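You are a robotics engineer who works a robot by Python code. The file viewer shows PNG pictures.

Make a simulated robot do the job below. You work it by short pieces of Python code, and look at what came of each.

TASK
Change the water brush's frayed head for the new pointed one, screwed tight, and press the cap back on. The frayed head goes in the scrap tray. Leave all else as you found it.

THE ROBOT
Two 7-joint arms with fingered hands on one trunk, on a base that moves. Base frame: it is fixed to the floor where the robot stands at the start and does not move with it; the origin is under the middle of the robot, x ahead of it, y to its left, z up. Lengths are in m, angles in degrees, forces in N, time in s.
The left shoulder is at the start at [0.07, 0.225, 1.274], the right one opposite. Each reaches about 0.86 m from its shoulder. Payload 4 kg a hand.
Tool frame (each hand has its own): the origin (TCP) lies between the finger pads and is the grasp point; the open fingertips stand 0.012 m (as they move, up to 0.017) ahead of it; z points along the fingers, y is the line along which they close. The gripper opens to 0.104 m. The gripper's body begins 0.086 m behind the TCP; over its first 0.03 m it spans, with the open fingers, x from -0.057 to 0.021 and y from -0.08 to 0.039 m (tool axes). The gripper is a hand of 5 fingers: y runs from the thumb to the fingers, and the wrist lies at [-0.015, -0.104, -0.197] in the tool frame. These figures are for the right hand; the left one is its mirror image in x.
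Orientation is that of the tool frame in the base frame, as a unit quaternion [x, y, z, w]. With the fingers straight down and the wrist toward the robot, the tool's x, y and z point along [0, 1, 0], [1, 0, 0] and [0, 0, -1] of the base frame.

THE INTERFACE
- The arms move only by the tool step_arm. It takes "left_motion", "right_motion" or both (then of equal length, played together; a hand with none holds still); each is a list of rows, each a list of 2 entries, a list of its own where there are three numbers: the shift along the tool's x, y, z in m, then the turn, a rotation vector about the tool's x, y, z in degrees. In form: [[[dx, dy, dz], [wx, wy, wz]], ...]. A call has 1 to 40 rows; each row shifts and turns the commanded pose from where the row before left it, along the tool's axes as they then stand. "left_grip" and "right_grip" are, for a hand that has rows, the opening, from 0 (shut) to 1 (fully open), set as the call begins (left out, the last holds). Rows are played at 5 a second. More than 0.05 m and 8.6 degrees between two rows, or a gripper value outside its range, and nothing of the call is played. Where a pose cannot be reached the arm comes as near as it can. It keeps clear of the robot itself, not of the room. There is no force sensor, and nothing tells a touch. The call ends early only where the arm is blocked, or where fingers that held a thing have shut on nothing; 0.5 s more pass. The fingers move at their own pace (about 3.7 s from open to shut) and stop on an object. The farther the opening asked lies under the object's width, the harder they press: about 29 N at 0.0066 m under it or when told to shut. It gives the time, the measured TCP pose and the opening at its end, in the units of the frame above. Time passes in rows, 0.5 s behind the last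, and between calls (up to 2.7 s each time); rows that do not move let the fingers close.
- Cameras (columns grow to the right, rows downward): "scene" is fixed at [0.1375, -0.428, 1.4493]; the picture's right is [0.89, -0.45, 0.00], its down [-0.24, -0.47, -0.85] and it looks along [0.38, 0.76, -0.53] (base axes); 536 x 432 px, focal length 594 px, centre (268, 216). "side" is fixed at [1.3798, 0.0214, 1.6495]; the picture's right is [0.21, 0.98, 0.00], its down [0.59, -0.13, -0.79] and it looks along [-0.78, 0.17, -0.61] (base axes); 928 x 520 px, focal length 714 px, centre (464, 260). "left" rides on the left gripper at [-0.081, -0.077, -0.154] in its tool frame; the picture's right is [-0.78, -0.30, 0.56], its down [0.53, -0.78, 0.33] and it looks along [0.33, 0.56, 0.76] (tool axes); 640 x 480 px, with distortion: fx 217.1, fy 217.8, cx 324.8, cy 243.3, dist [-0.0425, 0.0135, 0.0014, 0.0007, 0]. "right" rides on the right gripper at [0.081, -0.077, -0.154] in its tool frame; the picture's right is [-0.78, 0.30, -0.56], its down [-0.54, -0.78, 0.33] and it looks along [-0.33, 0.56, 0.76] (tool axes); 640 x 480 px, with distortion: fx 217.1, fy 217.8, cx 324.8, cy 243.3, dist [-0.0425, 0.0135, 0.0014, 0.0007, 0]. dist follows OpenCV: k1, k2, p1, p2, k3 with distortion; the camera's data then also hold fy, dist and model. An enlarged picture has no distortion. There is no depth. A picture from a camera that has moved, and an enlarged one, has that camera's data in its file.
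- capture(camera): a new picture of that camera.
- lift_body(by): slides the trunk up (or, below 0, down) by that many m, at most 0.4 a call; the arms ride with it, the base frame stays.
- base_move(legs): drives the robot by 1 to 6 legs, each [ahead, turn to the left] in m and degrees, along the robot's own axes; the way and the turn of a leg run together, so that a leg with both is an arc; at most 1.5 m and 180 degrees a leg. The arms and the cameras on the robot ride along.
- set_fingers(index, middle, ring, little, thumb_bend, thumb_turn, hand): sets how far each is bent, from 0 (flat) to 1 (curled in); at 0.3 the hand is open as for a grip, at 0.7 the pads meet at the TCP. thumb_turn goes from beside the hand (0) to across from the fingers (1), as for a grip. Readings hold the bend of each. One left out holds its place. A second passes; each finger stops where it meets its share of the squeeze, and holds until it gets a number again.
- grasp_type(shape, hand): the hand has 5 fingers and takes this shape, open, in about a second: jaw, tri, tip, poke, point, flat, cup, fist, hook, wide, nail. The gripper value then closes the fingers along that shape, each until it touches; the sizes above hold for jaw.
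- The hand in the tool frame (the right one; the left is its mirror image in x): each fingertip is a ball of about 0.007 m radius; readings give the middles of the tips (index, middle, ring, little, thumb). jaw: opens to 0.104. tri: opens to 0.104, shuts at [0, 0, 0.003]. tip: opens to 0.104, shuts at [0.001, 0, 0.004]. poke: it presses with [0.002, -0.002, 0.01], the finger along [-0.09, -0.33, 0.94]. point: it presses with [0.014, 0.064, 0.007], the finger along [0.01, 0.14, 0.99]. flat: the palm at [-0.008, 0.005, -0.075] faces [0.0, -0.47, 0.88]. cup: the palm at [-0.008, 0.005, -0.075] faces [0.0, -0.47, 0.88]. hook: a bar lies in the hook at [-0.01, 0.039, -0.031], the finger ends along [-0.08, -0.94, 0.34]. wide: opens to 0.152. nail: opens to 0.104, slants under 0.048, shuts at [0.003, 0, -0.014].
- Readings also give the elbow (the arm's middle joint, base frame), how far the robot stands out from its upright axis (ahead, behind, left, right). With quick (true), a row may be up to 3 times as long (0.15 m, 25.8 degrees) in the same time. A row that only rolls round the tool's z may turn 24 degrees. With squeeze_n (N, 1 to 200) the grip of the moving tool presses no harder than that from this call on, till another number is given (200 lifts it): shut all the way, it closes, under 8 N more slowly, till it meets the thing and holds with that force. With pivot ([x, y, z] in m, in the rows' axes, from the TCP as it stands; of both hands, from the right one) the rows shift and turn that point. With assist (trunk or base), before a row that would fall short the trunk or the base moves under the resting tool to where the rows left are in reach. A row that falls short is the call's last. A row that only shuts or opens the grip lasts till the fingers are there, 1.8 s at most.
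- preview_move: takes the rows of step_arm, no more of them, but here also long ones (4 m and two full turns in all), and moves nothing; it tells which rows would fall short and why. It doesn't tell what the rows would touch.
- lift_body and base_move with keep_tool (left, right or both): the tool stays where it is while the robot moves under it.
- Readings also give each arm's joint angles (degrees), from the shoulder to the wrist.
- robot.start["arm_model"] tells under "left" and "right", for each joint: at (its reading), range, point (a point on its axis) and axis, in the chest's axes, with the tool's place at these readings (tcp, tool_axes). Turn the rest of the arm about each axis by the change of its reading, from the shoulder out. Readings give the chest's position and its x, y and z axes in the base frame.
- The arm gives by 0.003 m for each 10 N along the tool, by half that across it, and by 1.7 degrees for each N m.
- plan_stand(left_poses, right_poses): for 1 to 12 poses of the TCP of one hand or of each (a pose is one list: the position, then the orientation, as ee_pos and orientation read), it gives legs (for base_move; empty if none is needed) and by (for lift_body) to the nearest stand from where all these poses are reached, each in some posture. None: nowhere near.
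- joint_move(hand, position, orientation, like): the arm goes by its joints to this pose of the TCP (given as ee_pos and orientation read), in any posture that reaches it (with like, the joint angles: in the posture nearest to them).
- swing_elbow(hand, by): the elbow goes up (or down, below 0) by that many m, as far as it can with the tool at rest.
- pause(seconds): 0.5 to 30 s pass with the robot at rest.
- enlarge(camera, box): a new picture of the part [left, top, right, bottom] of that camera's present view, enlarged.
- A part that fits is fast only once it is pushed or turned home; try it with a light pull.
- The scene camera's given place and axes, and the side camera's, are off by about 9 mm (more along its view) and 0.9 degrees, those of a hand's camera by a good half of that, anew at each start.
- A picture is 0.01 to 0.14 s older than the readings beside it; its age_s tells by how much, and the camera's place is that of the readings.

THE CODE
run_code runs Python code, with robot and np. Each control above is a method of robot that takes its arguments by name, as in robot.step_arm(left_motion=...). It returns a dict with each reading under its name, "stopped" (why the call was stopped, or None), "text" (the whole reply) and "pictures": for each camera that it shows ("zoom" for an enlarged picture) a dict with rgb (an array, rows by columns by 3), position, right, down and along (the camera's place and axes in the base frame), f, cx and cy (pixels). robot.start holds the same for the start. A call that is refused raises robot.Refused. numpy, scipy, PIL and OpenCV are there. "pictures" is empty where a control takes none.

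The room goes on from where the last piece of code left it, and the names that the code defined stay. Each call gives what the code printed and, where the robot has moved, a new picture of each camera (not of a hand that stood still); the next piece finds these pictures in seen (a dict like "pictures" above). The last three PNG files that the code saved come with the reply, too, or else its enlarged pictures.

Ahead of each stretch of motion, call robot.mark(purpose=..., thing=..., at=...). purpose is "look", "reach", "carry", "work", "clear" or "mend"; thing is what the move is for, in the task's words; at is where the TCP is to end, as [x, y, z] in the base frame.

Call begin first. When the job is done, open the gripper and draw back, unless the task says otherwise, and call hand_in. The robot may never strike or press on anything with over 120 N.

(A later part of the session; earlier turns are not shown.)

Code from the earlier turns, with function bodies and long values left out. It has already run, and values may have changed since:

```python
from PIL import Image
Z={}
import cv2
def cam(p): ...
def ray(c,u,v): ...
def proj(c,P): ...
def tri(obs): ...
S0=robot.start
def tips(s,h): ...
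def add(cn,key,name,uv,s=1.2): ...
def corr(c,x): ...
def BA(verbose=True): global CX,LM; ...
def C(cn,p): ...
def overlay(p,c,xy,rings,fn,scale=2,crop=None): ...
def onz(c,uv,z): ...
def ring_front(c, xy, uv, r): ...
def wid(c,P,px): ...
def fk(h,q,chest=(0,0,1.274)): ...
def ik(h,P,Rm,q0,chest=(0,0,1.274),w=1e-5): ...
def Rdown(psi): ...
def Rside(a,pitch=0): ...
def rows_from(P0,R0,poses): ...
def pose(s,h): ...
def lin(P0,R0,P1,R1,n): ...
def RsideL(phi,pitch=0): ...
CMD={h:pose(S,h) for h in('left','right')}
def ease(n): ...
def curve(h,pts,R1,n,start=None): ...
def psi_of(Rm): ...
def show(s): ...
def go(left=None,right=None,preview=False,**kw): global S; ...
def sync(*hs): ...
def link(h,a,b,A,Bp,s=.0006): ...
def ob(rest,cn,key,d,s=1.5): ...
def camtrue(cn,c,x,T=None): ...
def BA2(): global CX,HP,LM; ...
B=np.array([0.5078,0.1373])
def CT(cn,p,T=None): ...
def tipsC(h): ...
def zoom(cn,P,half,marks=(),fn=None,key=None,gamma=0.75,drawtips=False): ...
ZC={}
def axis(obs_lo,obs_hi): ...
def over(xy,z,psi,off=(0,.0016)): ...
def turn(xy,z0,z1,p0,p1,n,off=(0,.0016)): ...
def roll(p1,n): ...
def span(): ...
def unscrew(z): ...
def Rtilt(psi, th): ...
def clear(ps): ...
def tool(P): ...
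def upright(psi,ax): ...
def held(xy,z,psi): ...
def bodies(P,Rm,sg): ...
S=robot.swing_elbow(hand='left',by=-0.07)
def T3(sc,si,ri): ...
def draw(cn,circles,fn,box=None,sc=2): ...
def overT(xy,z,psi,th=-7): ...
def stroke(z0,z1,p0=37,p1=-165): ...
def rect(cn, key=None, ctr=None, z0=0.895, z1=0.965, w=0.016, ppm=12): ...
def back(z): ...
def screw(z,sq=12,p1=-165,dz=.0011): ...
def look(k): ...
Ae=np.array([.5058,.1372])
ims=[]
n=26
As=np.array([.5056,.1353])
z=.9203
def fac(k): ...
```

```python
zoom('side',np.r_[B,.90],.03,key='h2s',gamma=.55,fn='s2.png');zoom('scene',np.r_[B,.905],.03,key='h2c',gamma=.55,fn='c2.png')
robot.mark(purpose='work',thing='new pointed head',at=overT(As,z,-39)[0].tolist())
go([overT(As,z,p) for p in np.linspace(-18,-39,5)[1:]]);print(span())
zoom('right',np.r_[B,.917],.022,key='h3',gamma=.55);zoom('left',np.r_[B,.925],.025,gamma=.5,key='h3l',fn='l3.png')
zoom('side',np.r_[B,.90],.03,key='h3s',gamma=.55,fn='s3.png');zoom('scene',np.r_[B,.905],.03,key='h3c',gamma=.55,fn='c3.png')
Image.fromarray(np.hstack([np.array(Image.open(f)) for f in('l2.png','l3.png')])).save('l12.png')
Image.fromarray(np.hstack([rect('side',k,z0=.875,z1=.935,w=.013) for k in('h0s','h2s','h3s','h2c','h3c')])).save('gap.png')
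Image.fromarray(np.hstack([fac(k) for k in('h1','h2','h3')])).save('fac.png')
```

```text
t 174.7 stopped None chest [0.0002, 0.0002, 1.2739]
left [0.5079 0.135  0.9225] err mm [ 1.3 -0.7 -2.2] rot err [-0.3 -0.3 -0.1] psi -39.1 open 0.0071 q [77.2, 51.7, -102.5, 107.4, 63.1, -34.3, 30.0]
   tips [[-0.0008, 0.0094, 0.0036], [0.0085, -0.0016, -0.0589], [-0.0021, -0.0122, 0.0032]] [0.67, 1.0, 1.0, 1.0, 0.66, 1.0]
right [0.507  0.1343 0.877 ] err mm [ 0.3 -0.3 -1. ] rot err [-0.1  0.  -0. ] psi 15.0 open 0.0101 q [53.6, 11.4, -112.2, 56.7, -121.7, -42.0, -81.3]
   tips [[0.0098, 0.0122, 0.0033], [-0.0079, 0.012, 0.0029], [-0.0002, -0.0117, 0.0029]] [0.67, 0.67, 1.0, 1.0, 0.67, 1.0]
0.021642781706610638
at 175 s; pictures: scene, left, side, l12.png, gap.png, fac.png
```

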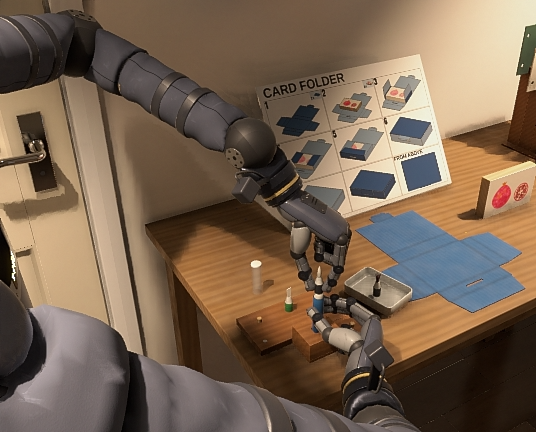

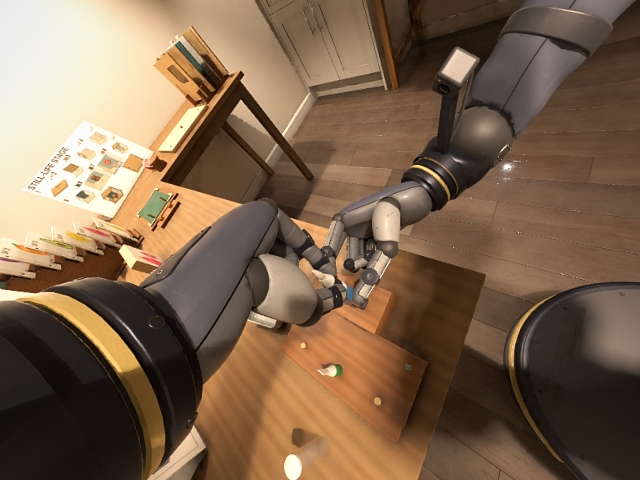

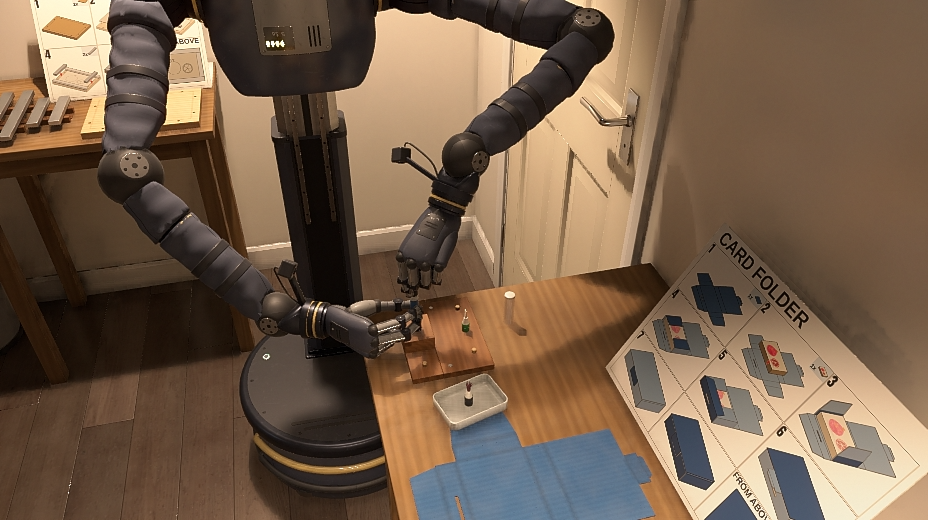

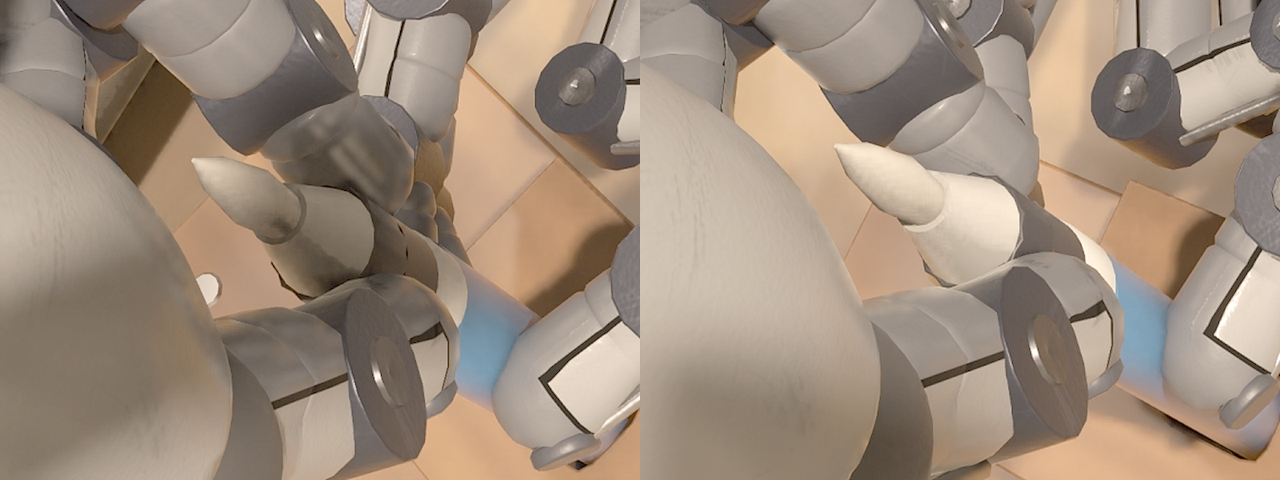

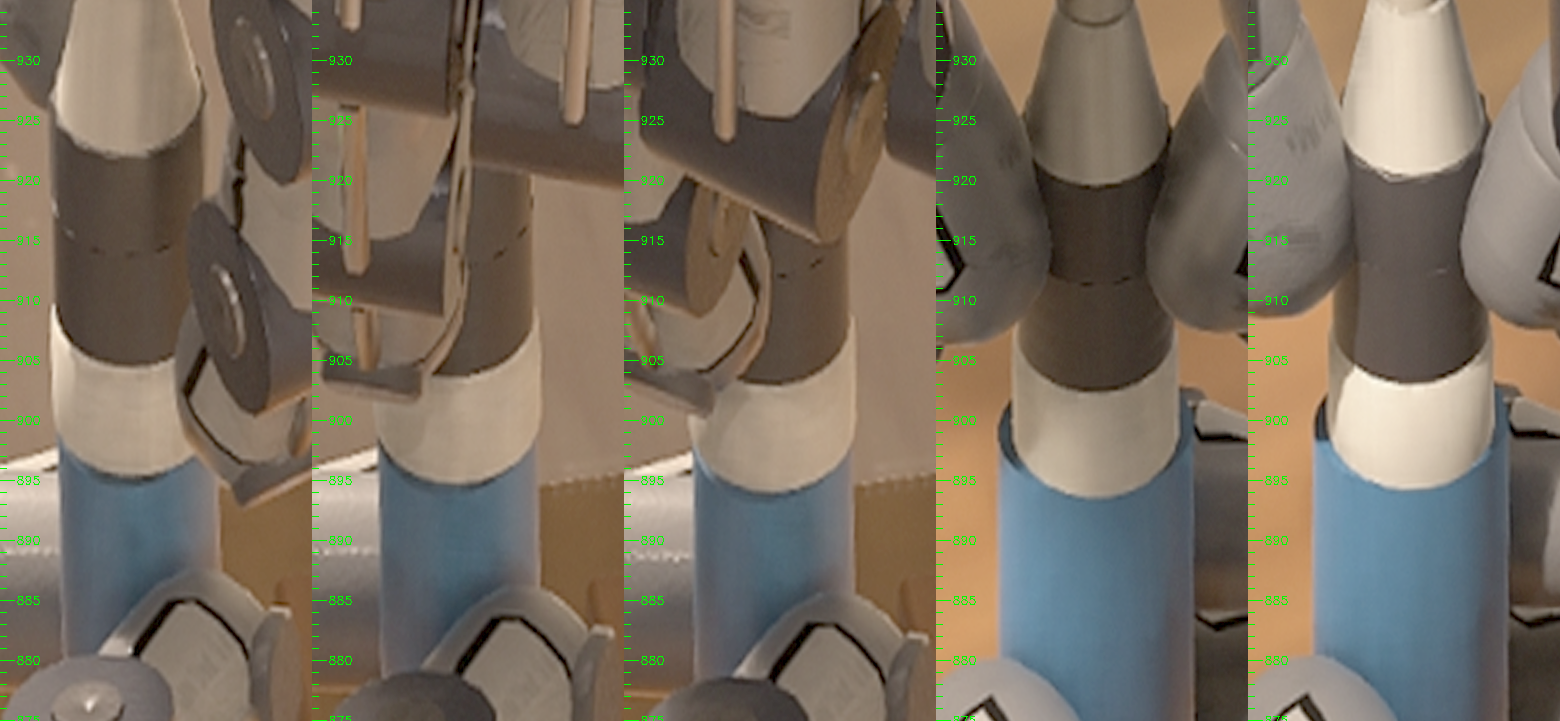

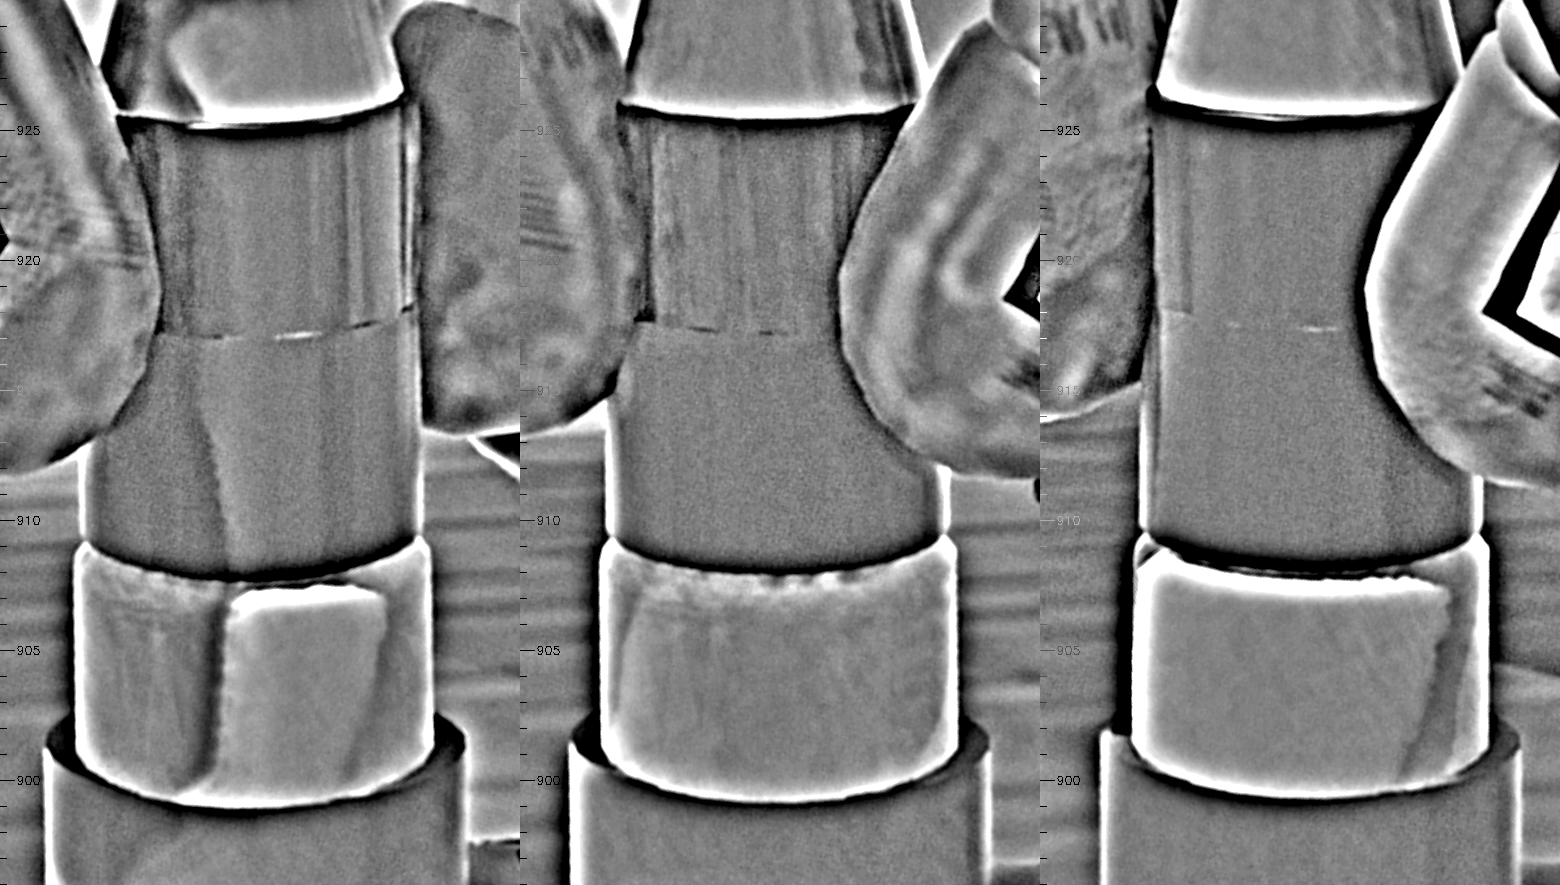

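```python
def unwrap(k,xc,ctr0,zs=(.8985,.927),rad=.0064,amp=8):
    c=ZC[k];v=np.array(ctr0)-c['position'][:2];v/=np.linalg.norm(v);e=np.array([v[1],-v[0]]);ctr=np.array(ctr0)+e*(xc/26-10)*.001
    an=np.radians(np.arange(-70,70,.1));zz=np.arange(zs[1],zs[0],-.0001)
    xy=ctr+rad*(np.sin(an)[:,None]*e-np.cos(an)[:,None]*v)
    P=np.concatenate([np.broadcast_to(xy,(len(zz),)+xy.shape),np.broadcast_to(zz[:,None,None],(len(zz),len(an),1))],2)-c['position']
    mx=(c['cx']+c['f']*(P@c['right'])/(P@c['along'])-.5).astype('f4');my=(c['cy']+c['f']*(P@c['down'])/(P@c['along'])-.5).astype('f4')
    g=255*(cv2.remap(Z[k]['rgb'],mx,my,cv2.INTER_CUBIC).mean(2)/255)**.55
    g=cv2.GaussianBlur(g,(0,0),sigmaX=3,sigmaY=1.0)
    g=np.clip(128+(g-cv2.GaussianBlur(g,(0,0),sigmaX=60,sigmaY=.5))*amp,0,255).astype('u1')
    g=np.vstack([g[20:125],g[205:265]])
    for a_ in range(-60,70,10): cv2.line(g,((a_+70)*10,0),((a_+70)*10,6),255,1);cv2.putText(g,str(a_),((a_+70)*10+2,14),0,.4,255)
    cv2.putText(g,k,(5,40),0,.8,255,2);return g
Image.fromarray(np.vstack([unwrap('g6',240,(.5054,.1366)),unwrap('g7',240,(.5054,.1366)),unwrap('g8',241,(.5054,.1366)),unwrap('h0',252,(.5054,.136)),unwrap('h1',252,(.5054,.136)),unwrap('h2',258,(.5054,.136)),unwrap('h3',271,(.5054,.136))])).save('unw.png')
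```

```text
at 175 s; pictures: unw.png
```

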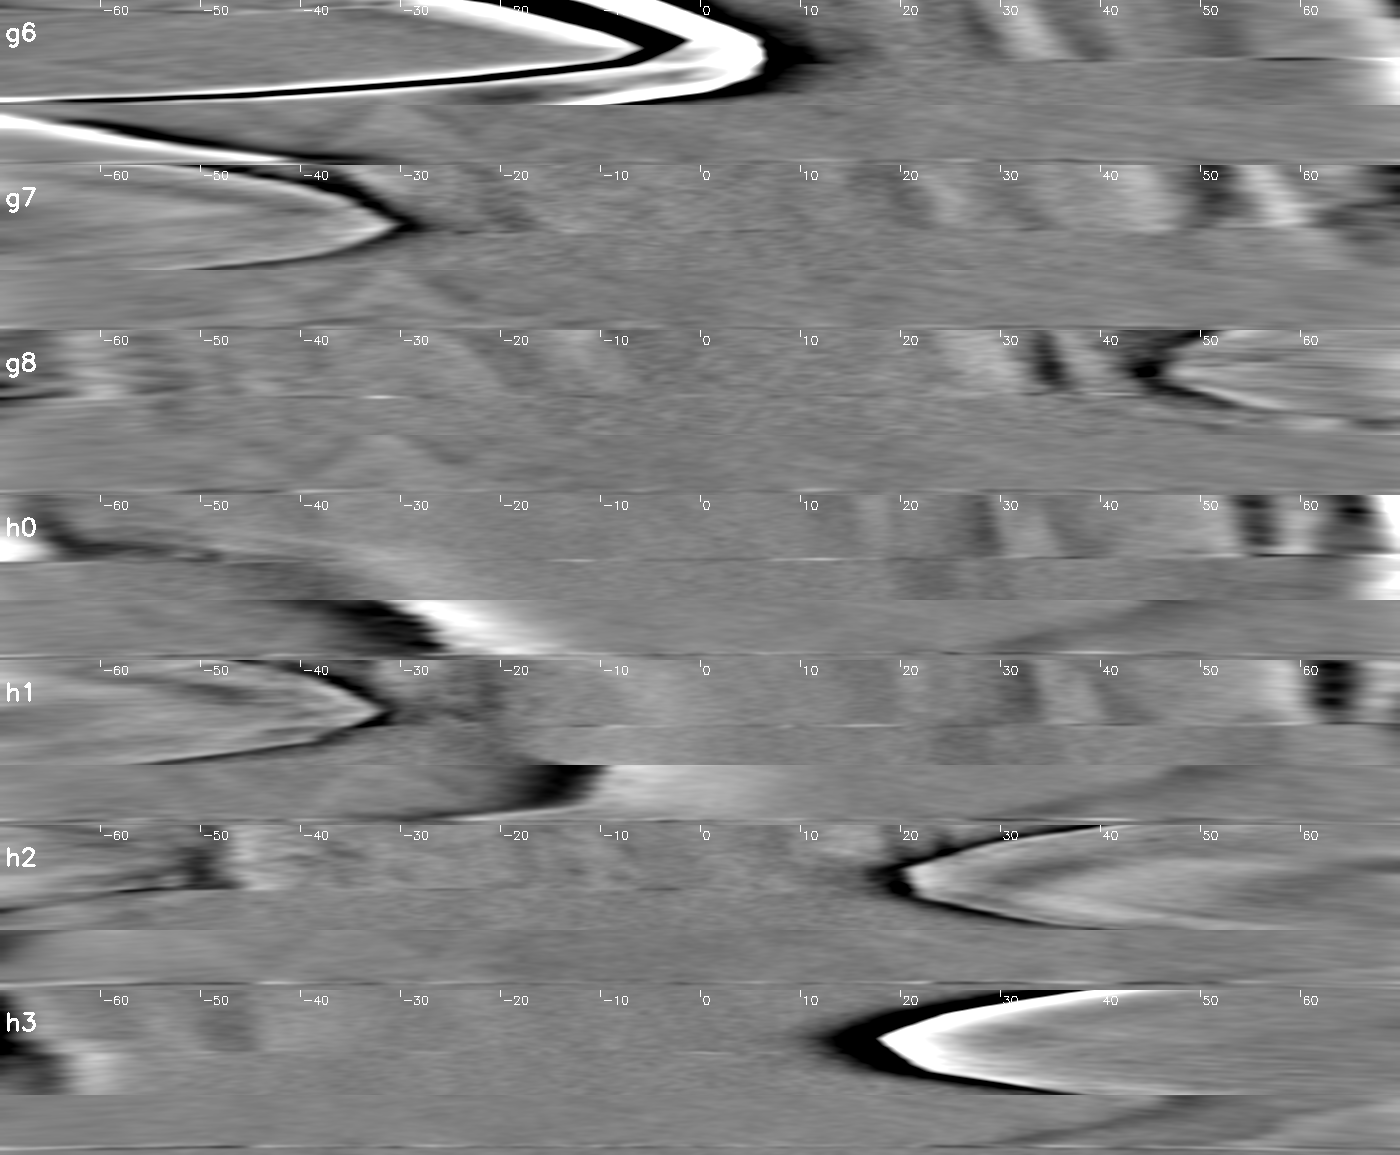

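```python
zoom('scene',np.r_[B,.917],.015,key='h3c2',gamma=.55)
go([overT(As,z,p) for p in(-44.5,-50)]);print(span())
zoom('right',np.r_[B,.917],.022,key='h4',gamma=.55);zoom('left',np.r_[B,.925],.025,gamma=.5,key='h4l',fn='l4.png')
zoom('side',np.r_[B,.90],.03,key='h4s',gamma=.55);zoom('scene',np.r_[B,.917],.015,key='h4c2',gamma=.55)
def lcrop(k):
    p=Z[k];q=Z['h3l'];s=p['f']/q['f'];M_=np.array([[s/1.5,0,p['cx']+(210-q['cx'])*s],[0,s/1.5,p['cy']+(90-q['cy'])*s]])
    im=cv2.warpAffine(p['rgb'],M_,(420,540),flags=cv2.INTER_CUBIC|cv2.WARP_INVERSE_MAP);return (255*(im/255.)**.6).astype('u1')
Image.fromarray(np.hstack([lcrop(k) for k in('h1l','h2l','h3l','h4l')])).save('l12.png')
Image.fromarray(np.hstack([rect('side',k,z0=.897,z1=.93,w=.009,ppm=22) for k in('h3s','h4s','h3c2','h4c2')])).save('gap.png')
Image.fromarray(np.hstack([fac(k) for k in('h2','h3','h4')])).save('fac.png')
```

```text
t 175.6 stopped None chest [0.0003, 0.0002, 1.2739]
left [0.5082 0.1345 0.9226] err mm [ 1.6 -1.  -2.1] rot err [-0.   0.1 -0. ] psi -50.0 open 0.0077 q [79.5, 50.4, -104.5, 102.8, 82.3, -32.3, 4.8]
   tips [[-0.0008, 0.0094, 0.0036], [0.0085, -0.0016, -0.0589], [-0.0021, -0.0122, 0.0032]] [0.67, 1.0, 1.0, 1.0, 0.66, 1.0]
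right [0.5087 0.133  0.8774] err mm [ 2.  -1.6 -0.6] rot err [-0.2  0.1 -0. ] psi 15.0 open 0.0095 q [53.7, 11.4, -112.2, 56.7, -121.7, -42.0, -81.2]
   tips [[0.0098, 0.0122, 0.0033], [-0.0079, 0.012, 0.0029], [-0.0002, -0.0117, 0.0029]] [0.67, 0.67, 1.0, 1.0, 0.67, 1.0]
0.021642781706610638
at 176 s; pictures: scene, left, side, l12.png, gap.png, fac.png
```

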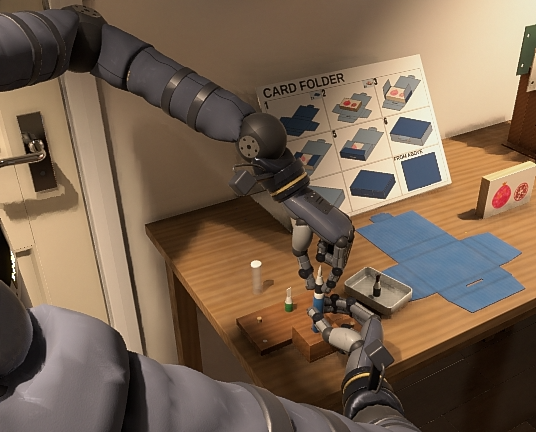

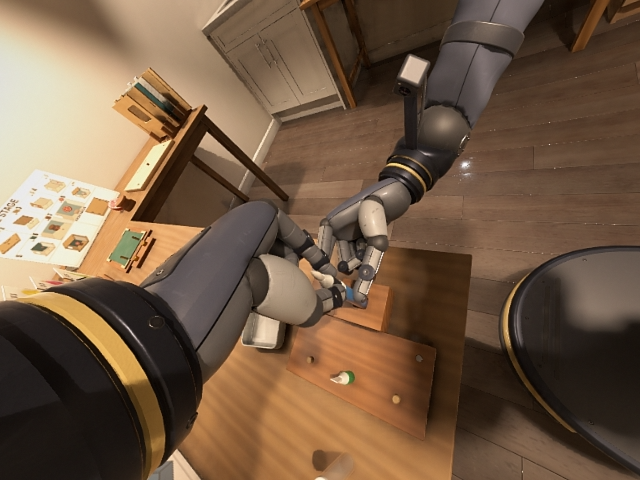

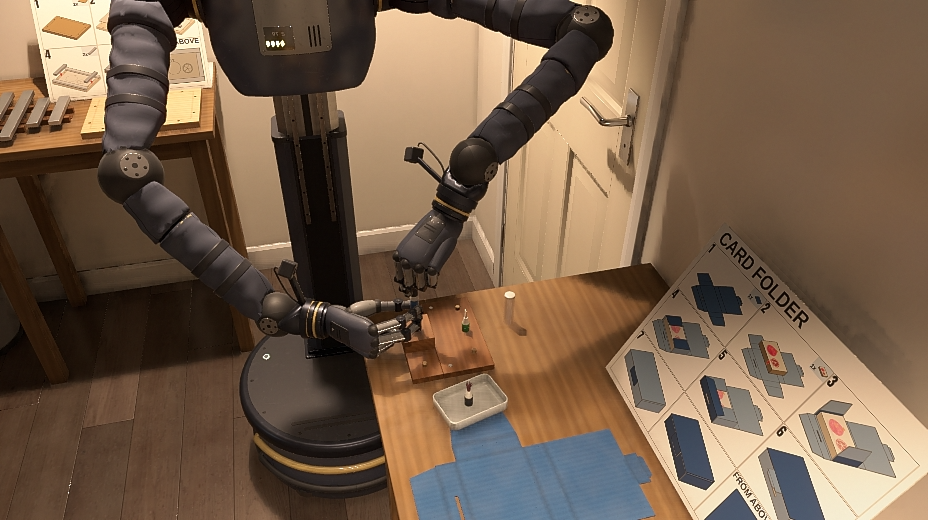

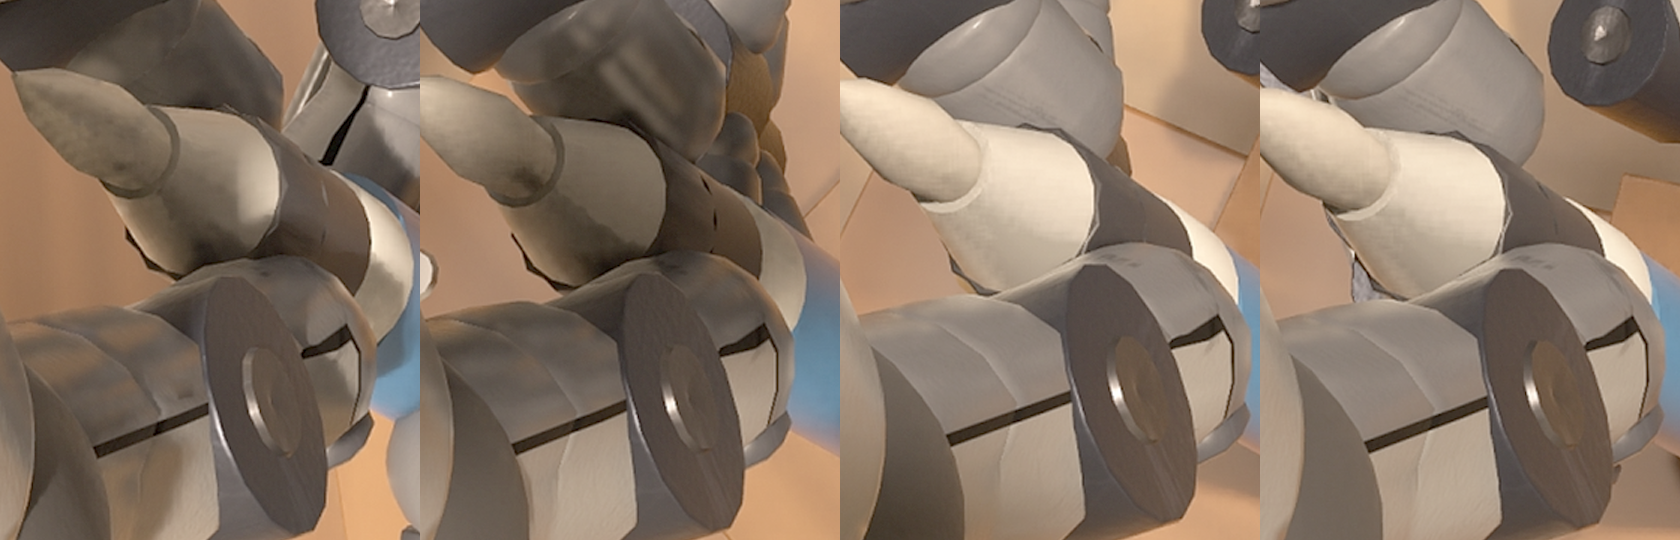

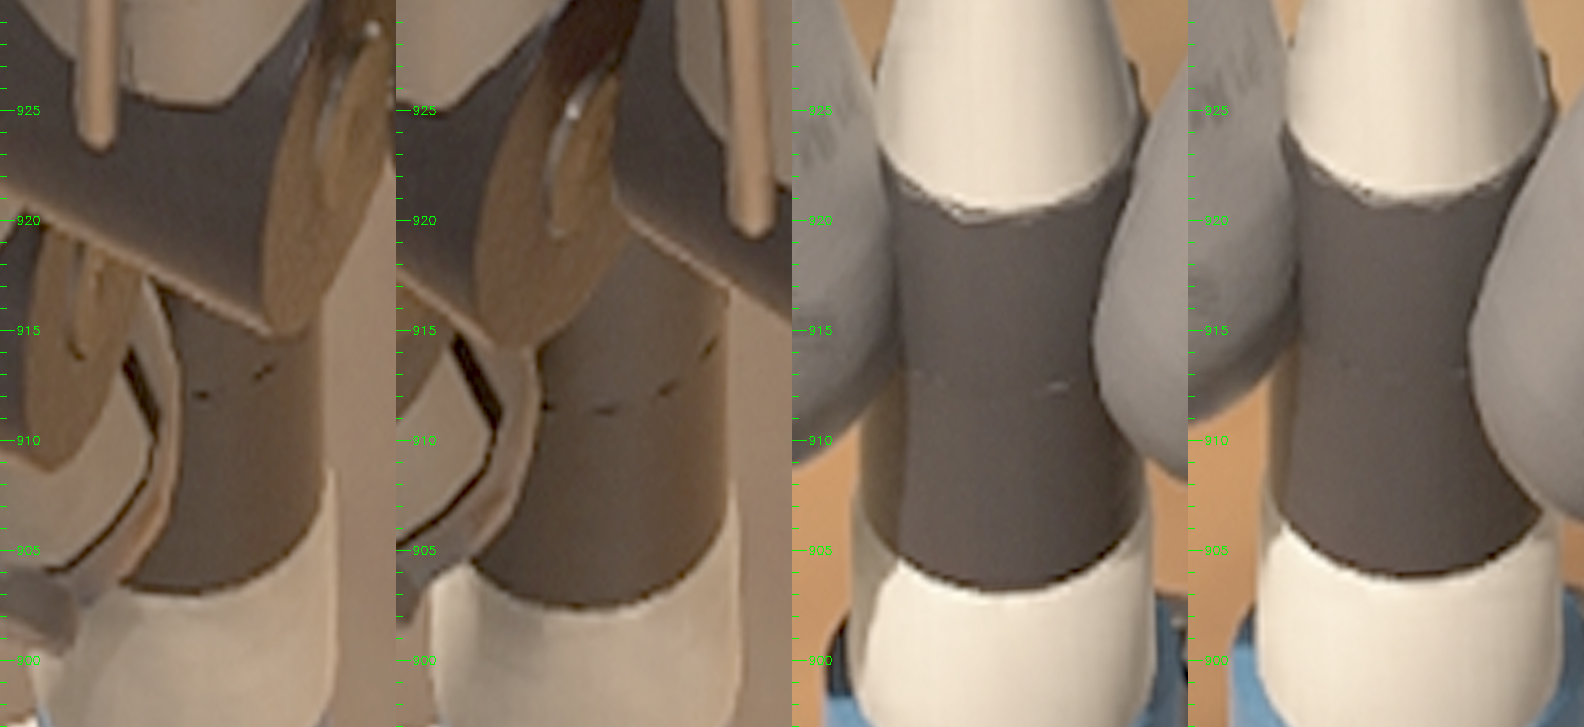

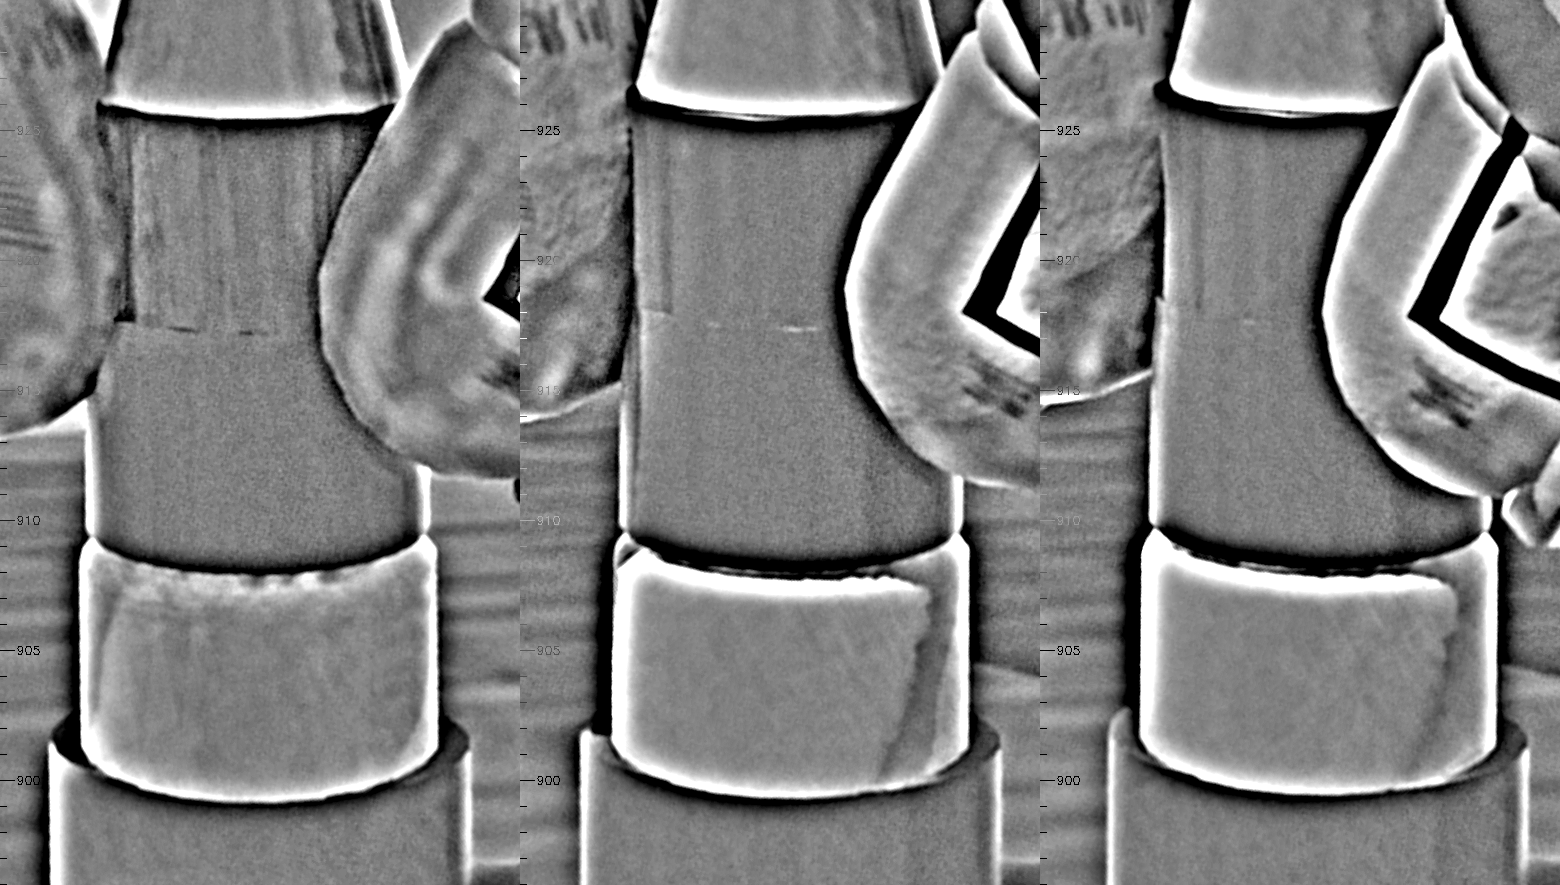

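```python
As=As+[-.0008,.0005]
robot.mark(purpose='work',thing='new pointed head',at=overT(As,z,-66)[0].tolist())
go([overT(As,z,p) for p in(-50,-52,-56.5,-61.5,-66)],left_grip=0,squeeze_n=30);print(span())
zoom('right',np.r_[B,.917],.022,key='h5',gamma=.55);zoom('left',np.r_[B,.925],.025,gamma=.5,key='h5l',fn='l4.png')
zoom('side',np.r_[B,.90],.03,key='h5s',gamma=.55);zoom('scene',np.r_[B,.917],.015,key='h5c2',gamma=.55)
Image.fromarray(np.hstack([lcrop(k) for k in('h3l','h4l','h5l')])).save('l12.png')
Image.fromarray(np.hstack([rect('side',k,z0=.897,z1=.93,w=.009,ppm=22) for k in('h4s','h5s','h4c2','h5c2')])).save('gap.png')
```

```text
t 177.1 stopped None chest [0.0003, 0.0001, 1.274]
left [0.5058 0.1328 0.922 ] err mm [-0.1 -2.9 -2.7] rot err [-0.1  0.3  0.1] psi -65.9 open 0.0028 q [76.7, 48.5, -99.4, 96.4, 102.6, -39.5, -27.3]
   tips [[-0.0022, 0.0019, 0.0015], [0.0085, -0.0016, -0.0589], [-0.0028, -0.0056, 0.001]] [0.72, 1.0, 1.0, 1.0, 0.68, 1.0]
right [0.5096 0.1328 0.8776] err mm [ 2.9 -1.8 -0.4] rot err [-0.2  0.4 -0. ] psi 15.0 open 0.0093 q [53.7, 11.4, -112.2, 56.5, -121.7, -41.9, -81.0]
   tips [[0.01, 0.0141, 0.0041], [-0.0082, 0.014, 0.0036], [-0.0002, -0.0089, 0.0021]] [0.64, 0.65, 1.0, 1.0, 0.68, 1.0]
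0.007540557008603542
at 177 s; pictures: scene, left, side, z_scene.png, l12.png, gap.png
```

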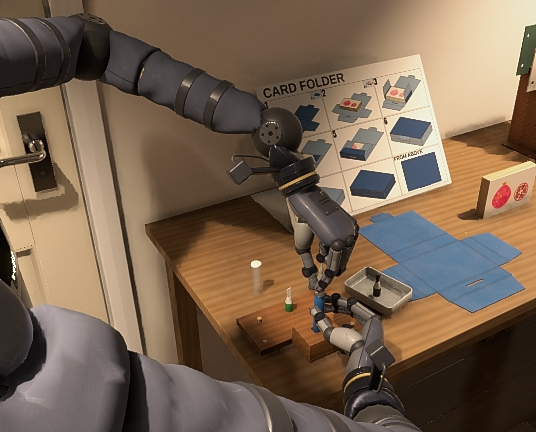

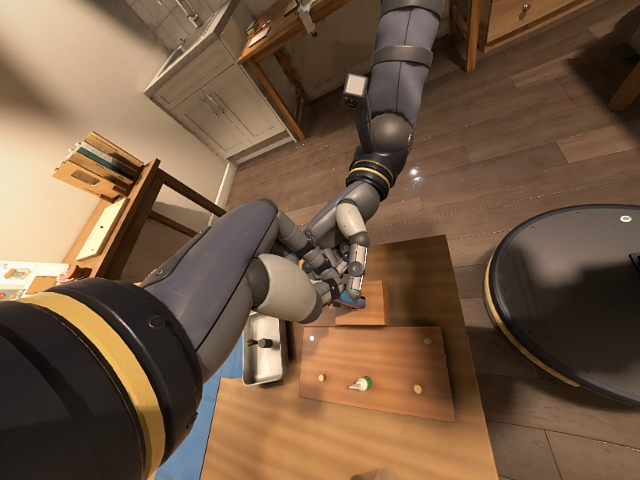

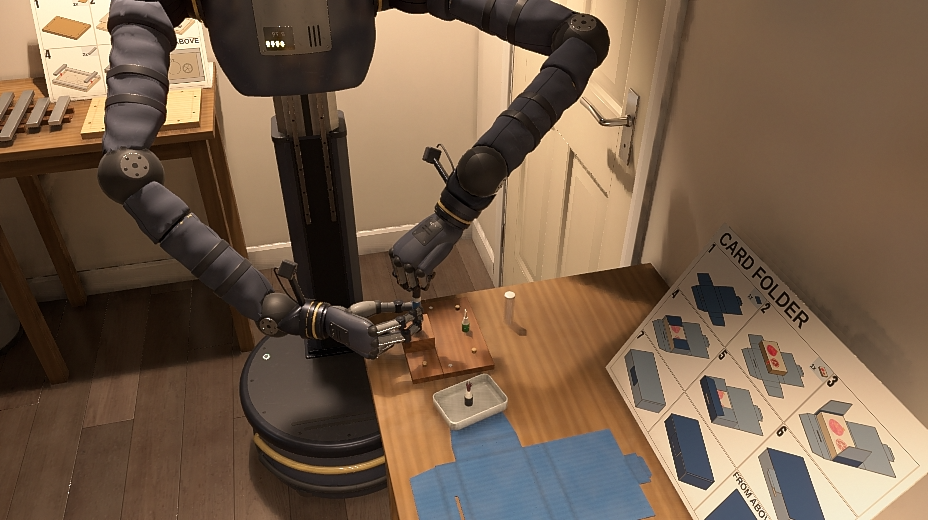

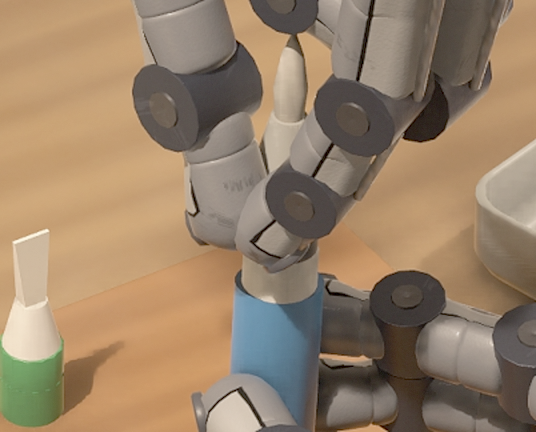

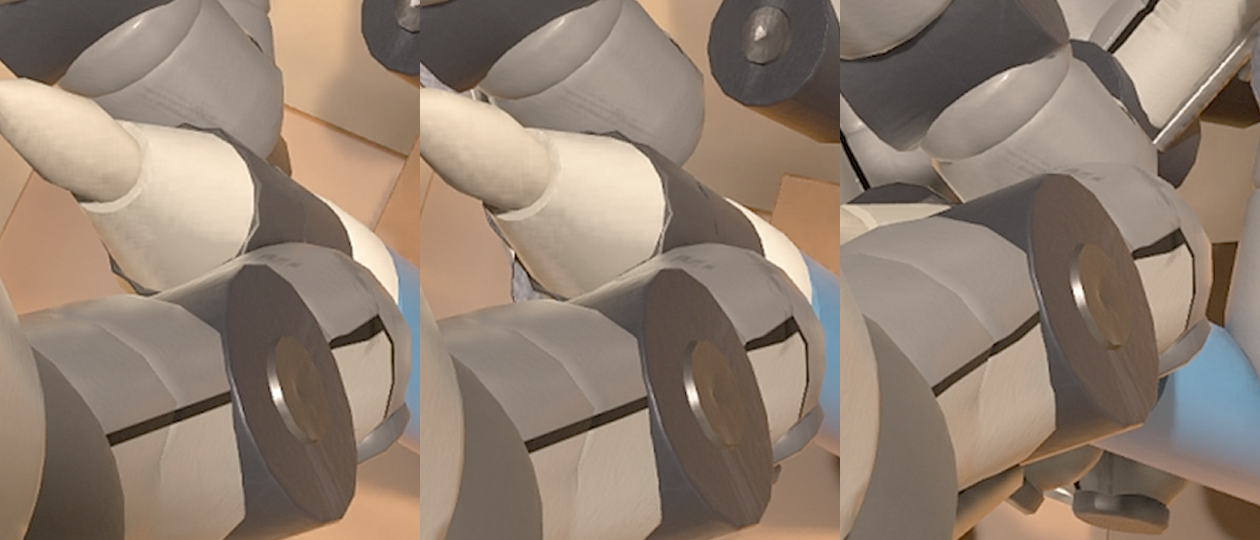

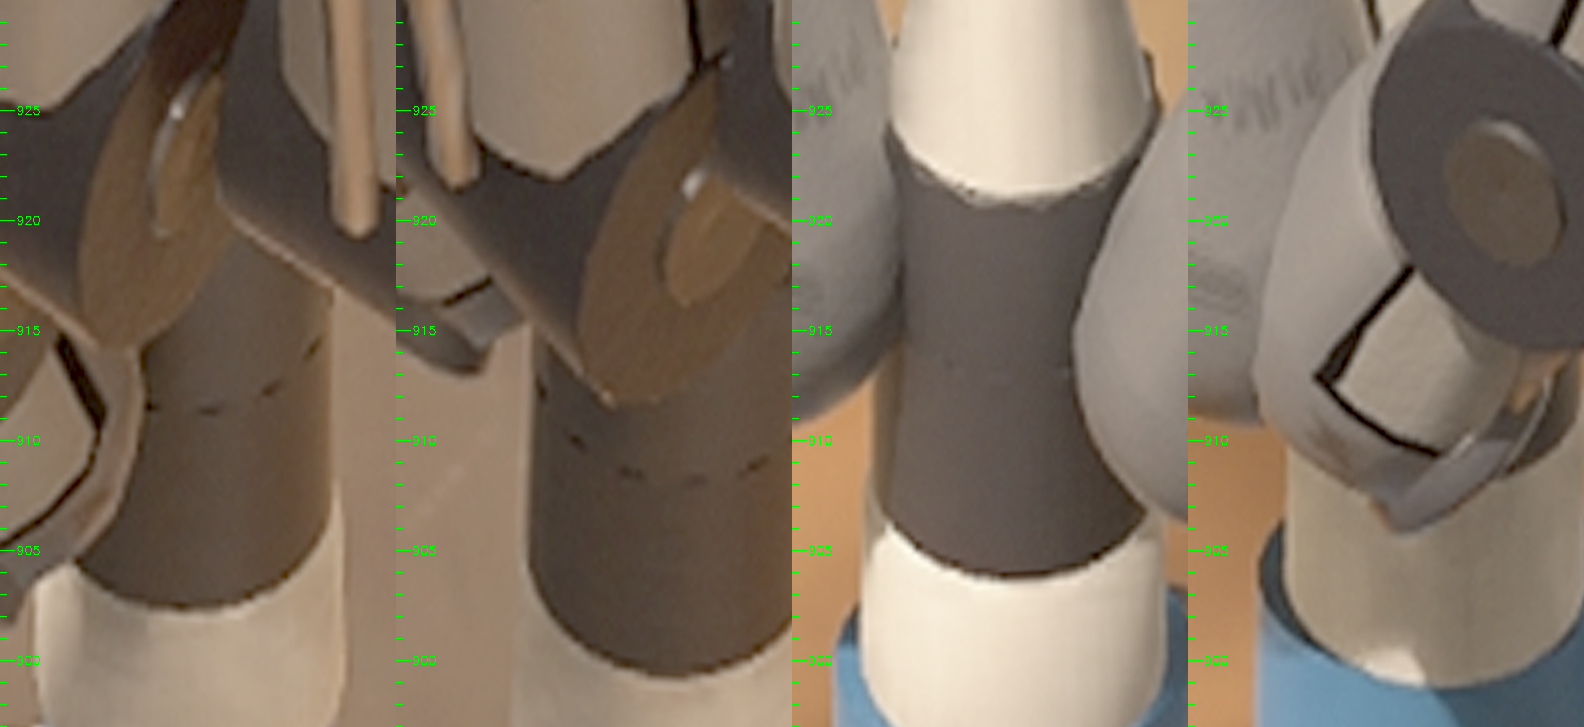

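```python
robot.mark(purpose='clear',thing='new pointed head',at=CMD['left'][0].tolist())
go([CMD['left']]*3,left_grip=0.32)
zoom('right',np.r_[B,.928],.03,key='k0',gamma=.55);zoom('side',np.r_[B,.90],.05,key='k0s',gamma=.55);zoom('scene',np.r_[B,.90],.07,key='k0c',gamma=.55)
```

```text
t 178.8 stopped None chest [-0.0001, -0.0001, 1.2739]
left [0.5062 0.1341 0.9235] err mm [ 0.3 -1.6 -1.2] rot err [-0.1  0.1  0.1] psi -65.9 open 0.033 q [76.6, 48.5, -99.4, 96.1, 102.7, -39.6, -27.5]
   tips [[0.0, 0.0243, 0.0038], [0.0094, -0.0043, -0.0471], [0.0, -0.0249, 0.0039]] [0.56, 0.93, 0.95, 0.96, 0.57, 1.0]
right [0.5071 0.1328 0.8766] err mm [ 0.4 -1.8 -1.4] rot err [-0.1  0.4  0.1] psi 15.1 open 0.0092 q [53.7, 11.5, -112.3, 56.7, -121.8, -42.0, -81.1]
   tips [[0.0105, 0.0117, 0.0039], [-0.0082, 0.0119, 0.0022], [-0.0002, -0.0108, 0.0025]] [0.66, 0.66, 1.0, 1.0, 0.67, 1.0]
at 179 s; pictures: scene, left, side, z_right.png, z_side.png, z_scene.png
```

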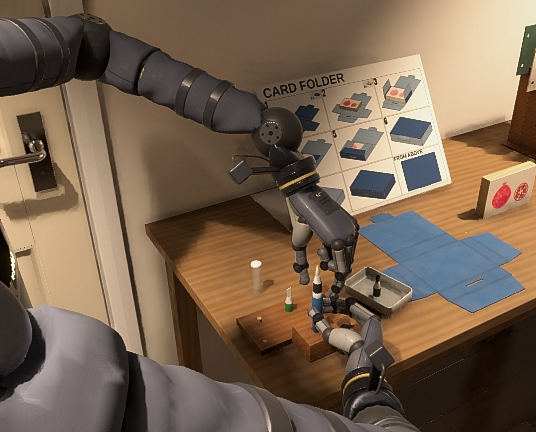

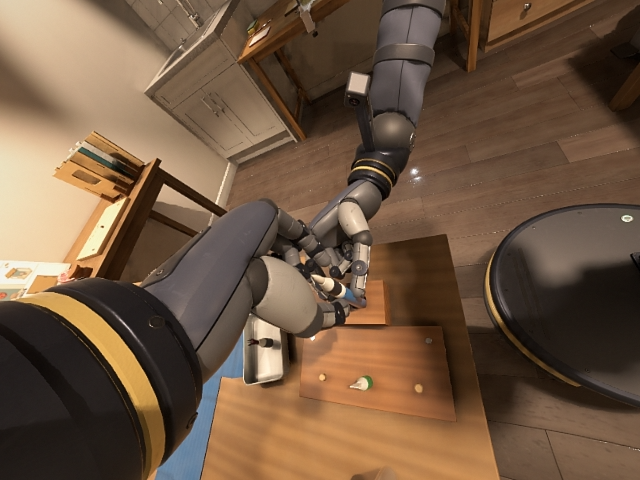

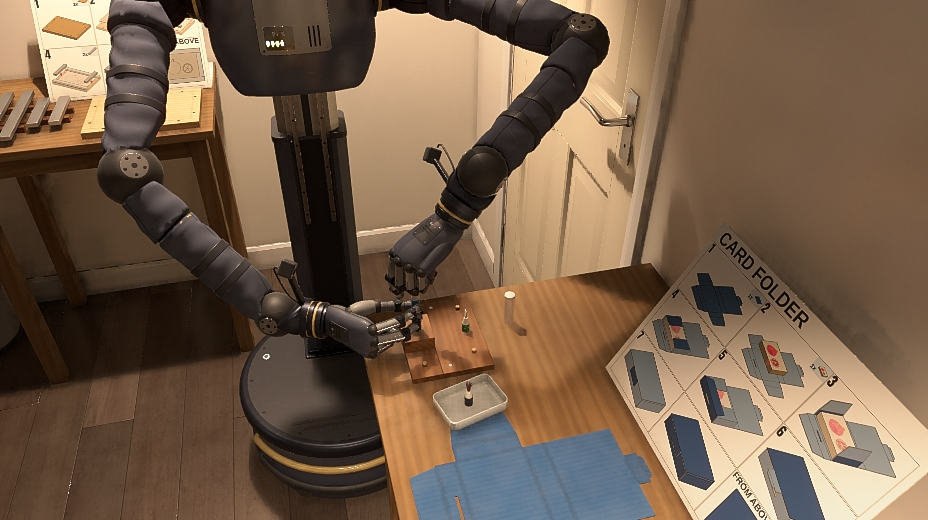

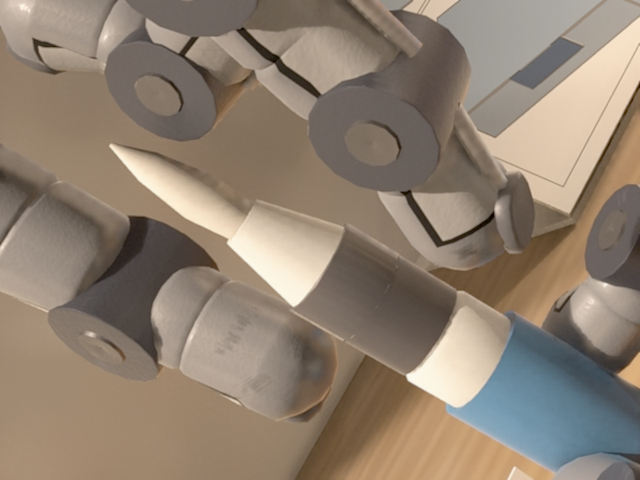

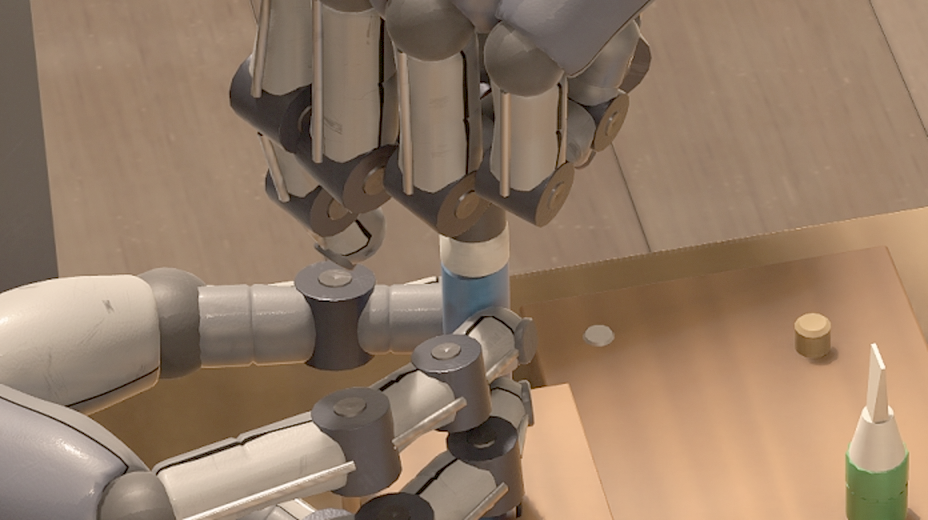

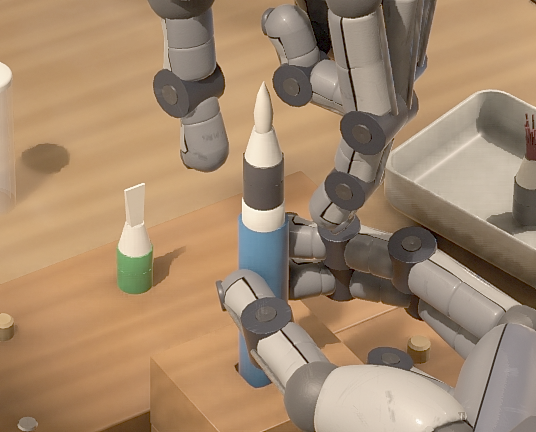

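```python
CP2=np.array([.4862,.3035])
for cn in('scene','side','right'): zoom(cn,np.r_[CP2,.835],.045,marks=[(np.r_[CP2,.801],.0092),(np.r_[CP2,.8608],.0092)],gamma=.8)
```

```text
at 179 s; pictures: z_scene.png, z_side.png, z_right.png
```

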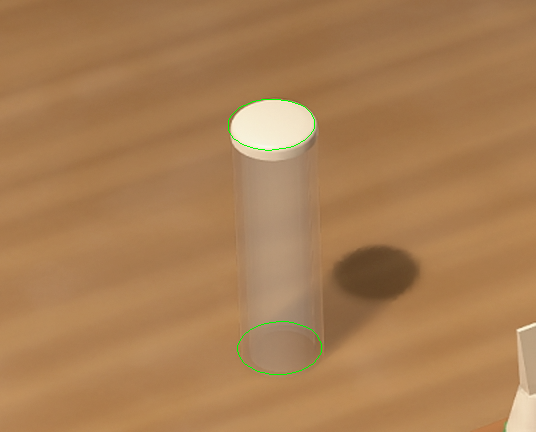

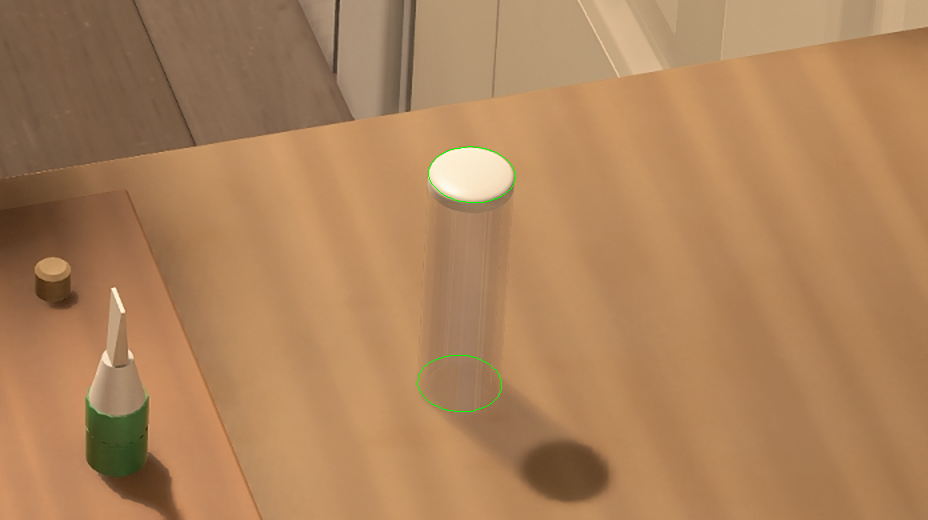

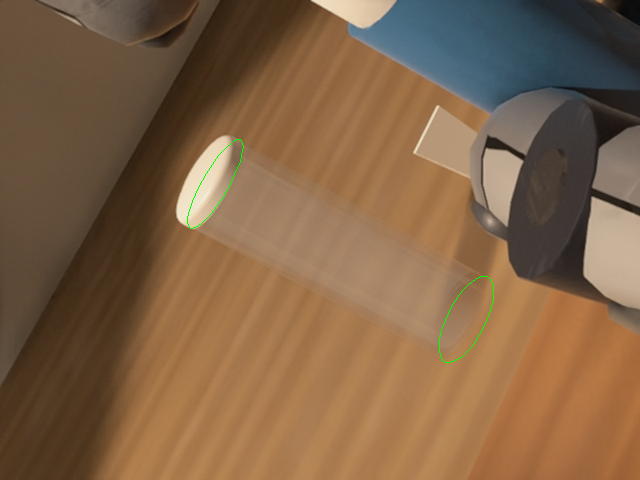

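```python
CP2=np.array([.4863,.3034]);OFFC=(0,.0012)
P,Rm=CMD['left']
for psi in(-20,-40,-66,-90):
    a1=curve('left',[P+[0,0,.05],P+[0,0,.06],P+[-.003,.03,.06]],Rdown((psi-66*3)/4),6)
    T=over(CP2,.885,psi,OFFC)
    a2=curve('left',[T[0]+[0,0,.10],T[0]+[0,0,.04],T[0]],T[1],14,start=a1[-1])
    q=np.array(S['left_joint angles']);Q=[q];E=[]
    for P_,R_ in a1+a2+[over(CP2,.84,psi,OFFC)]:
        q,e=ik('left',P_,R_,q);Q.append(q);E.append(fk('left',q)[2][3])
    Q=np.array(Q);print(psi,Q[-1].round(0),'min|q6|',np.abs(Q[:,5]).min().round(),'step',np.abs(np.diff(Q,axis=0)).max().round(),E[-1].round(3),np.array(E)[:,1].max().round(3))
print(S['left_elbow'],S['stands out'])
print('handle',tri([(CT('side',S0['pictures']['side']),(602,122)),(CT('scene',S0['pictures']['scene']),(28,158))]))
```

```text
-20 [  62.   68. -101.  105.   36.  -28.   49.] min|q6| 28.0 step 8.0 [0.194 0.524 1.205] 0.537
-40 [  69.   67. -108.   99.   79.  -19.   -6.] min|q6| 19.0 step 6.0 [0.204 0.522 1.217] 0.535
-66 [ 64.  64. -98.  88. 118. -35. -67.] min|q6| 35.0 step 6.0 [0.215 0.512 1.201] 0.528
-90 [ 64.  58. -94.  77. 124. -55. -91.] min|q6| 40.0 step 6.0 [0.243 0.493 1.187] 0.518
[0.2948, 0.4567, 1.2185] [0.581, 0.27, 0.531, 0.352]
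handle (array([0.18945809, 0.56669392, 1.01564941]), [0.003, 0.003])
at 179 s; pictures: none, as the robot has not moved
```

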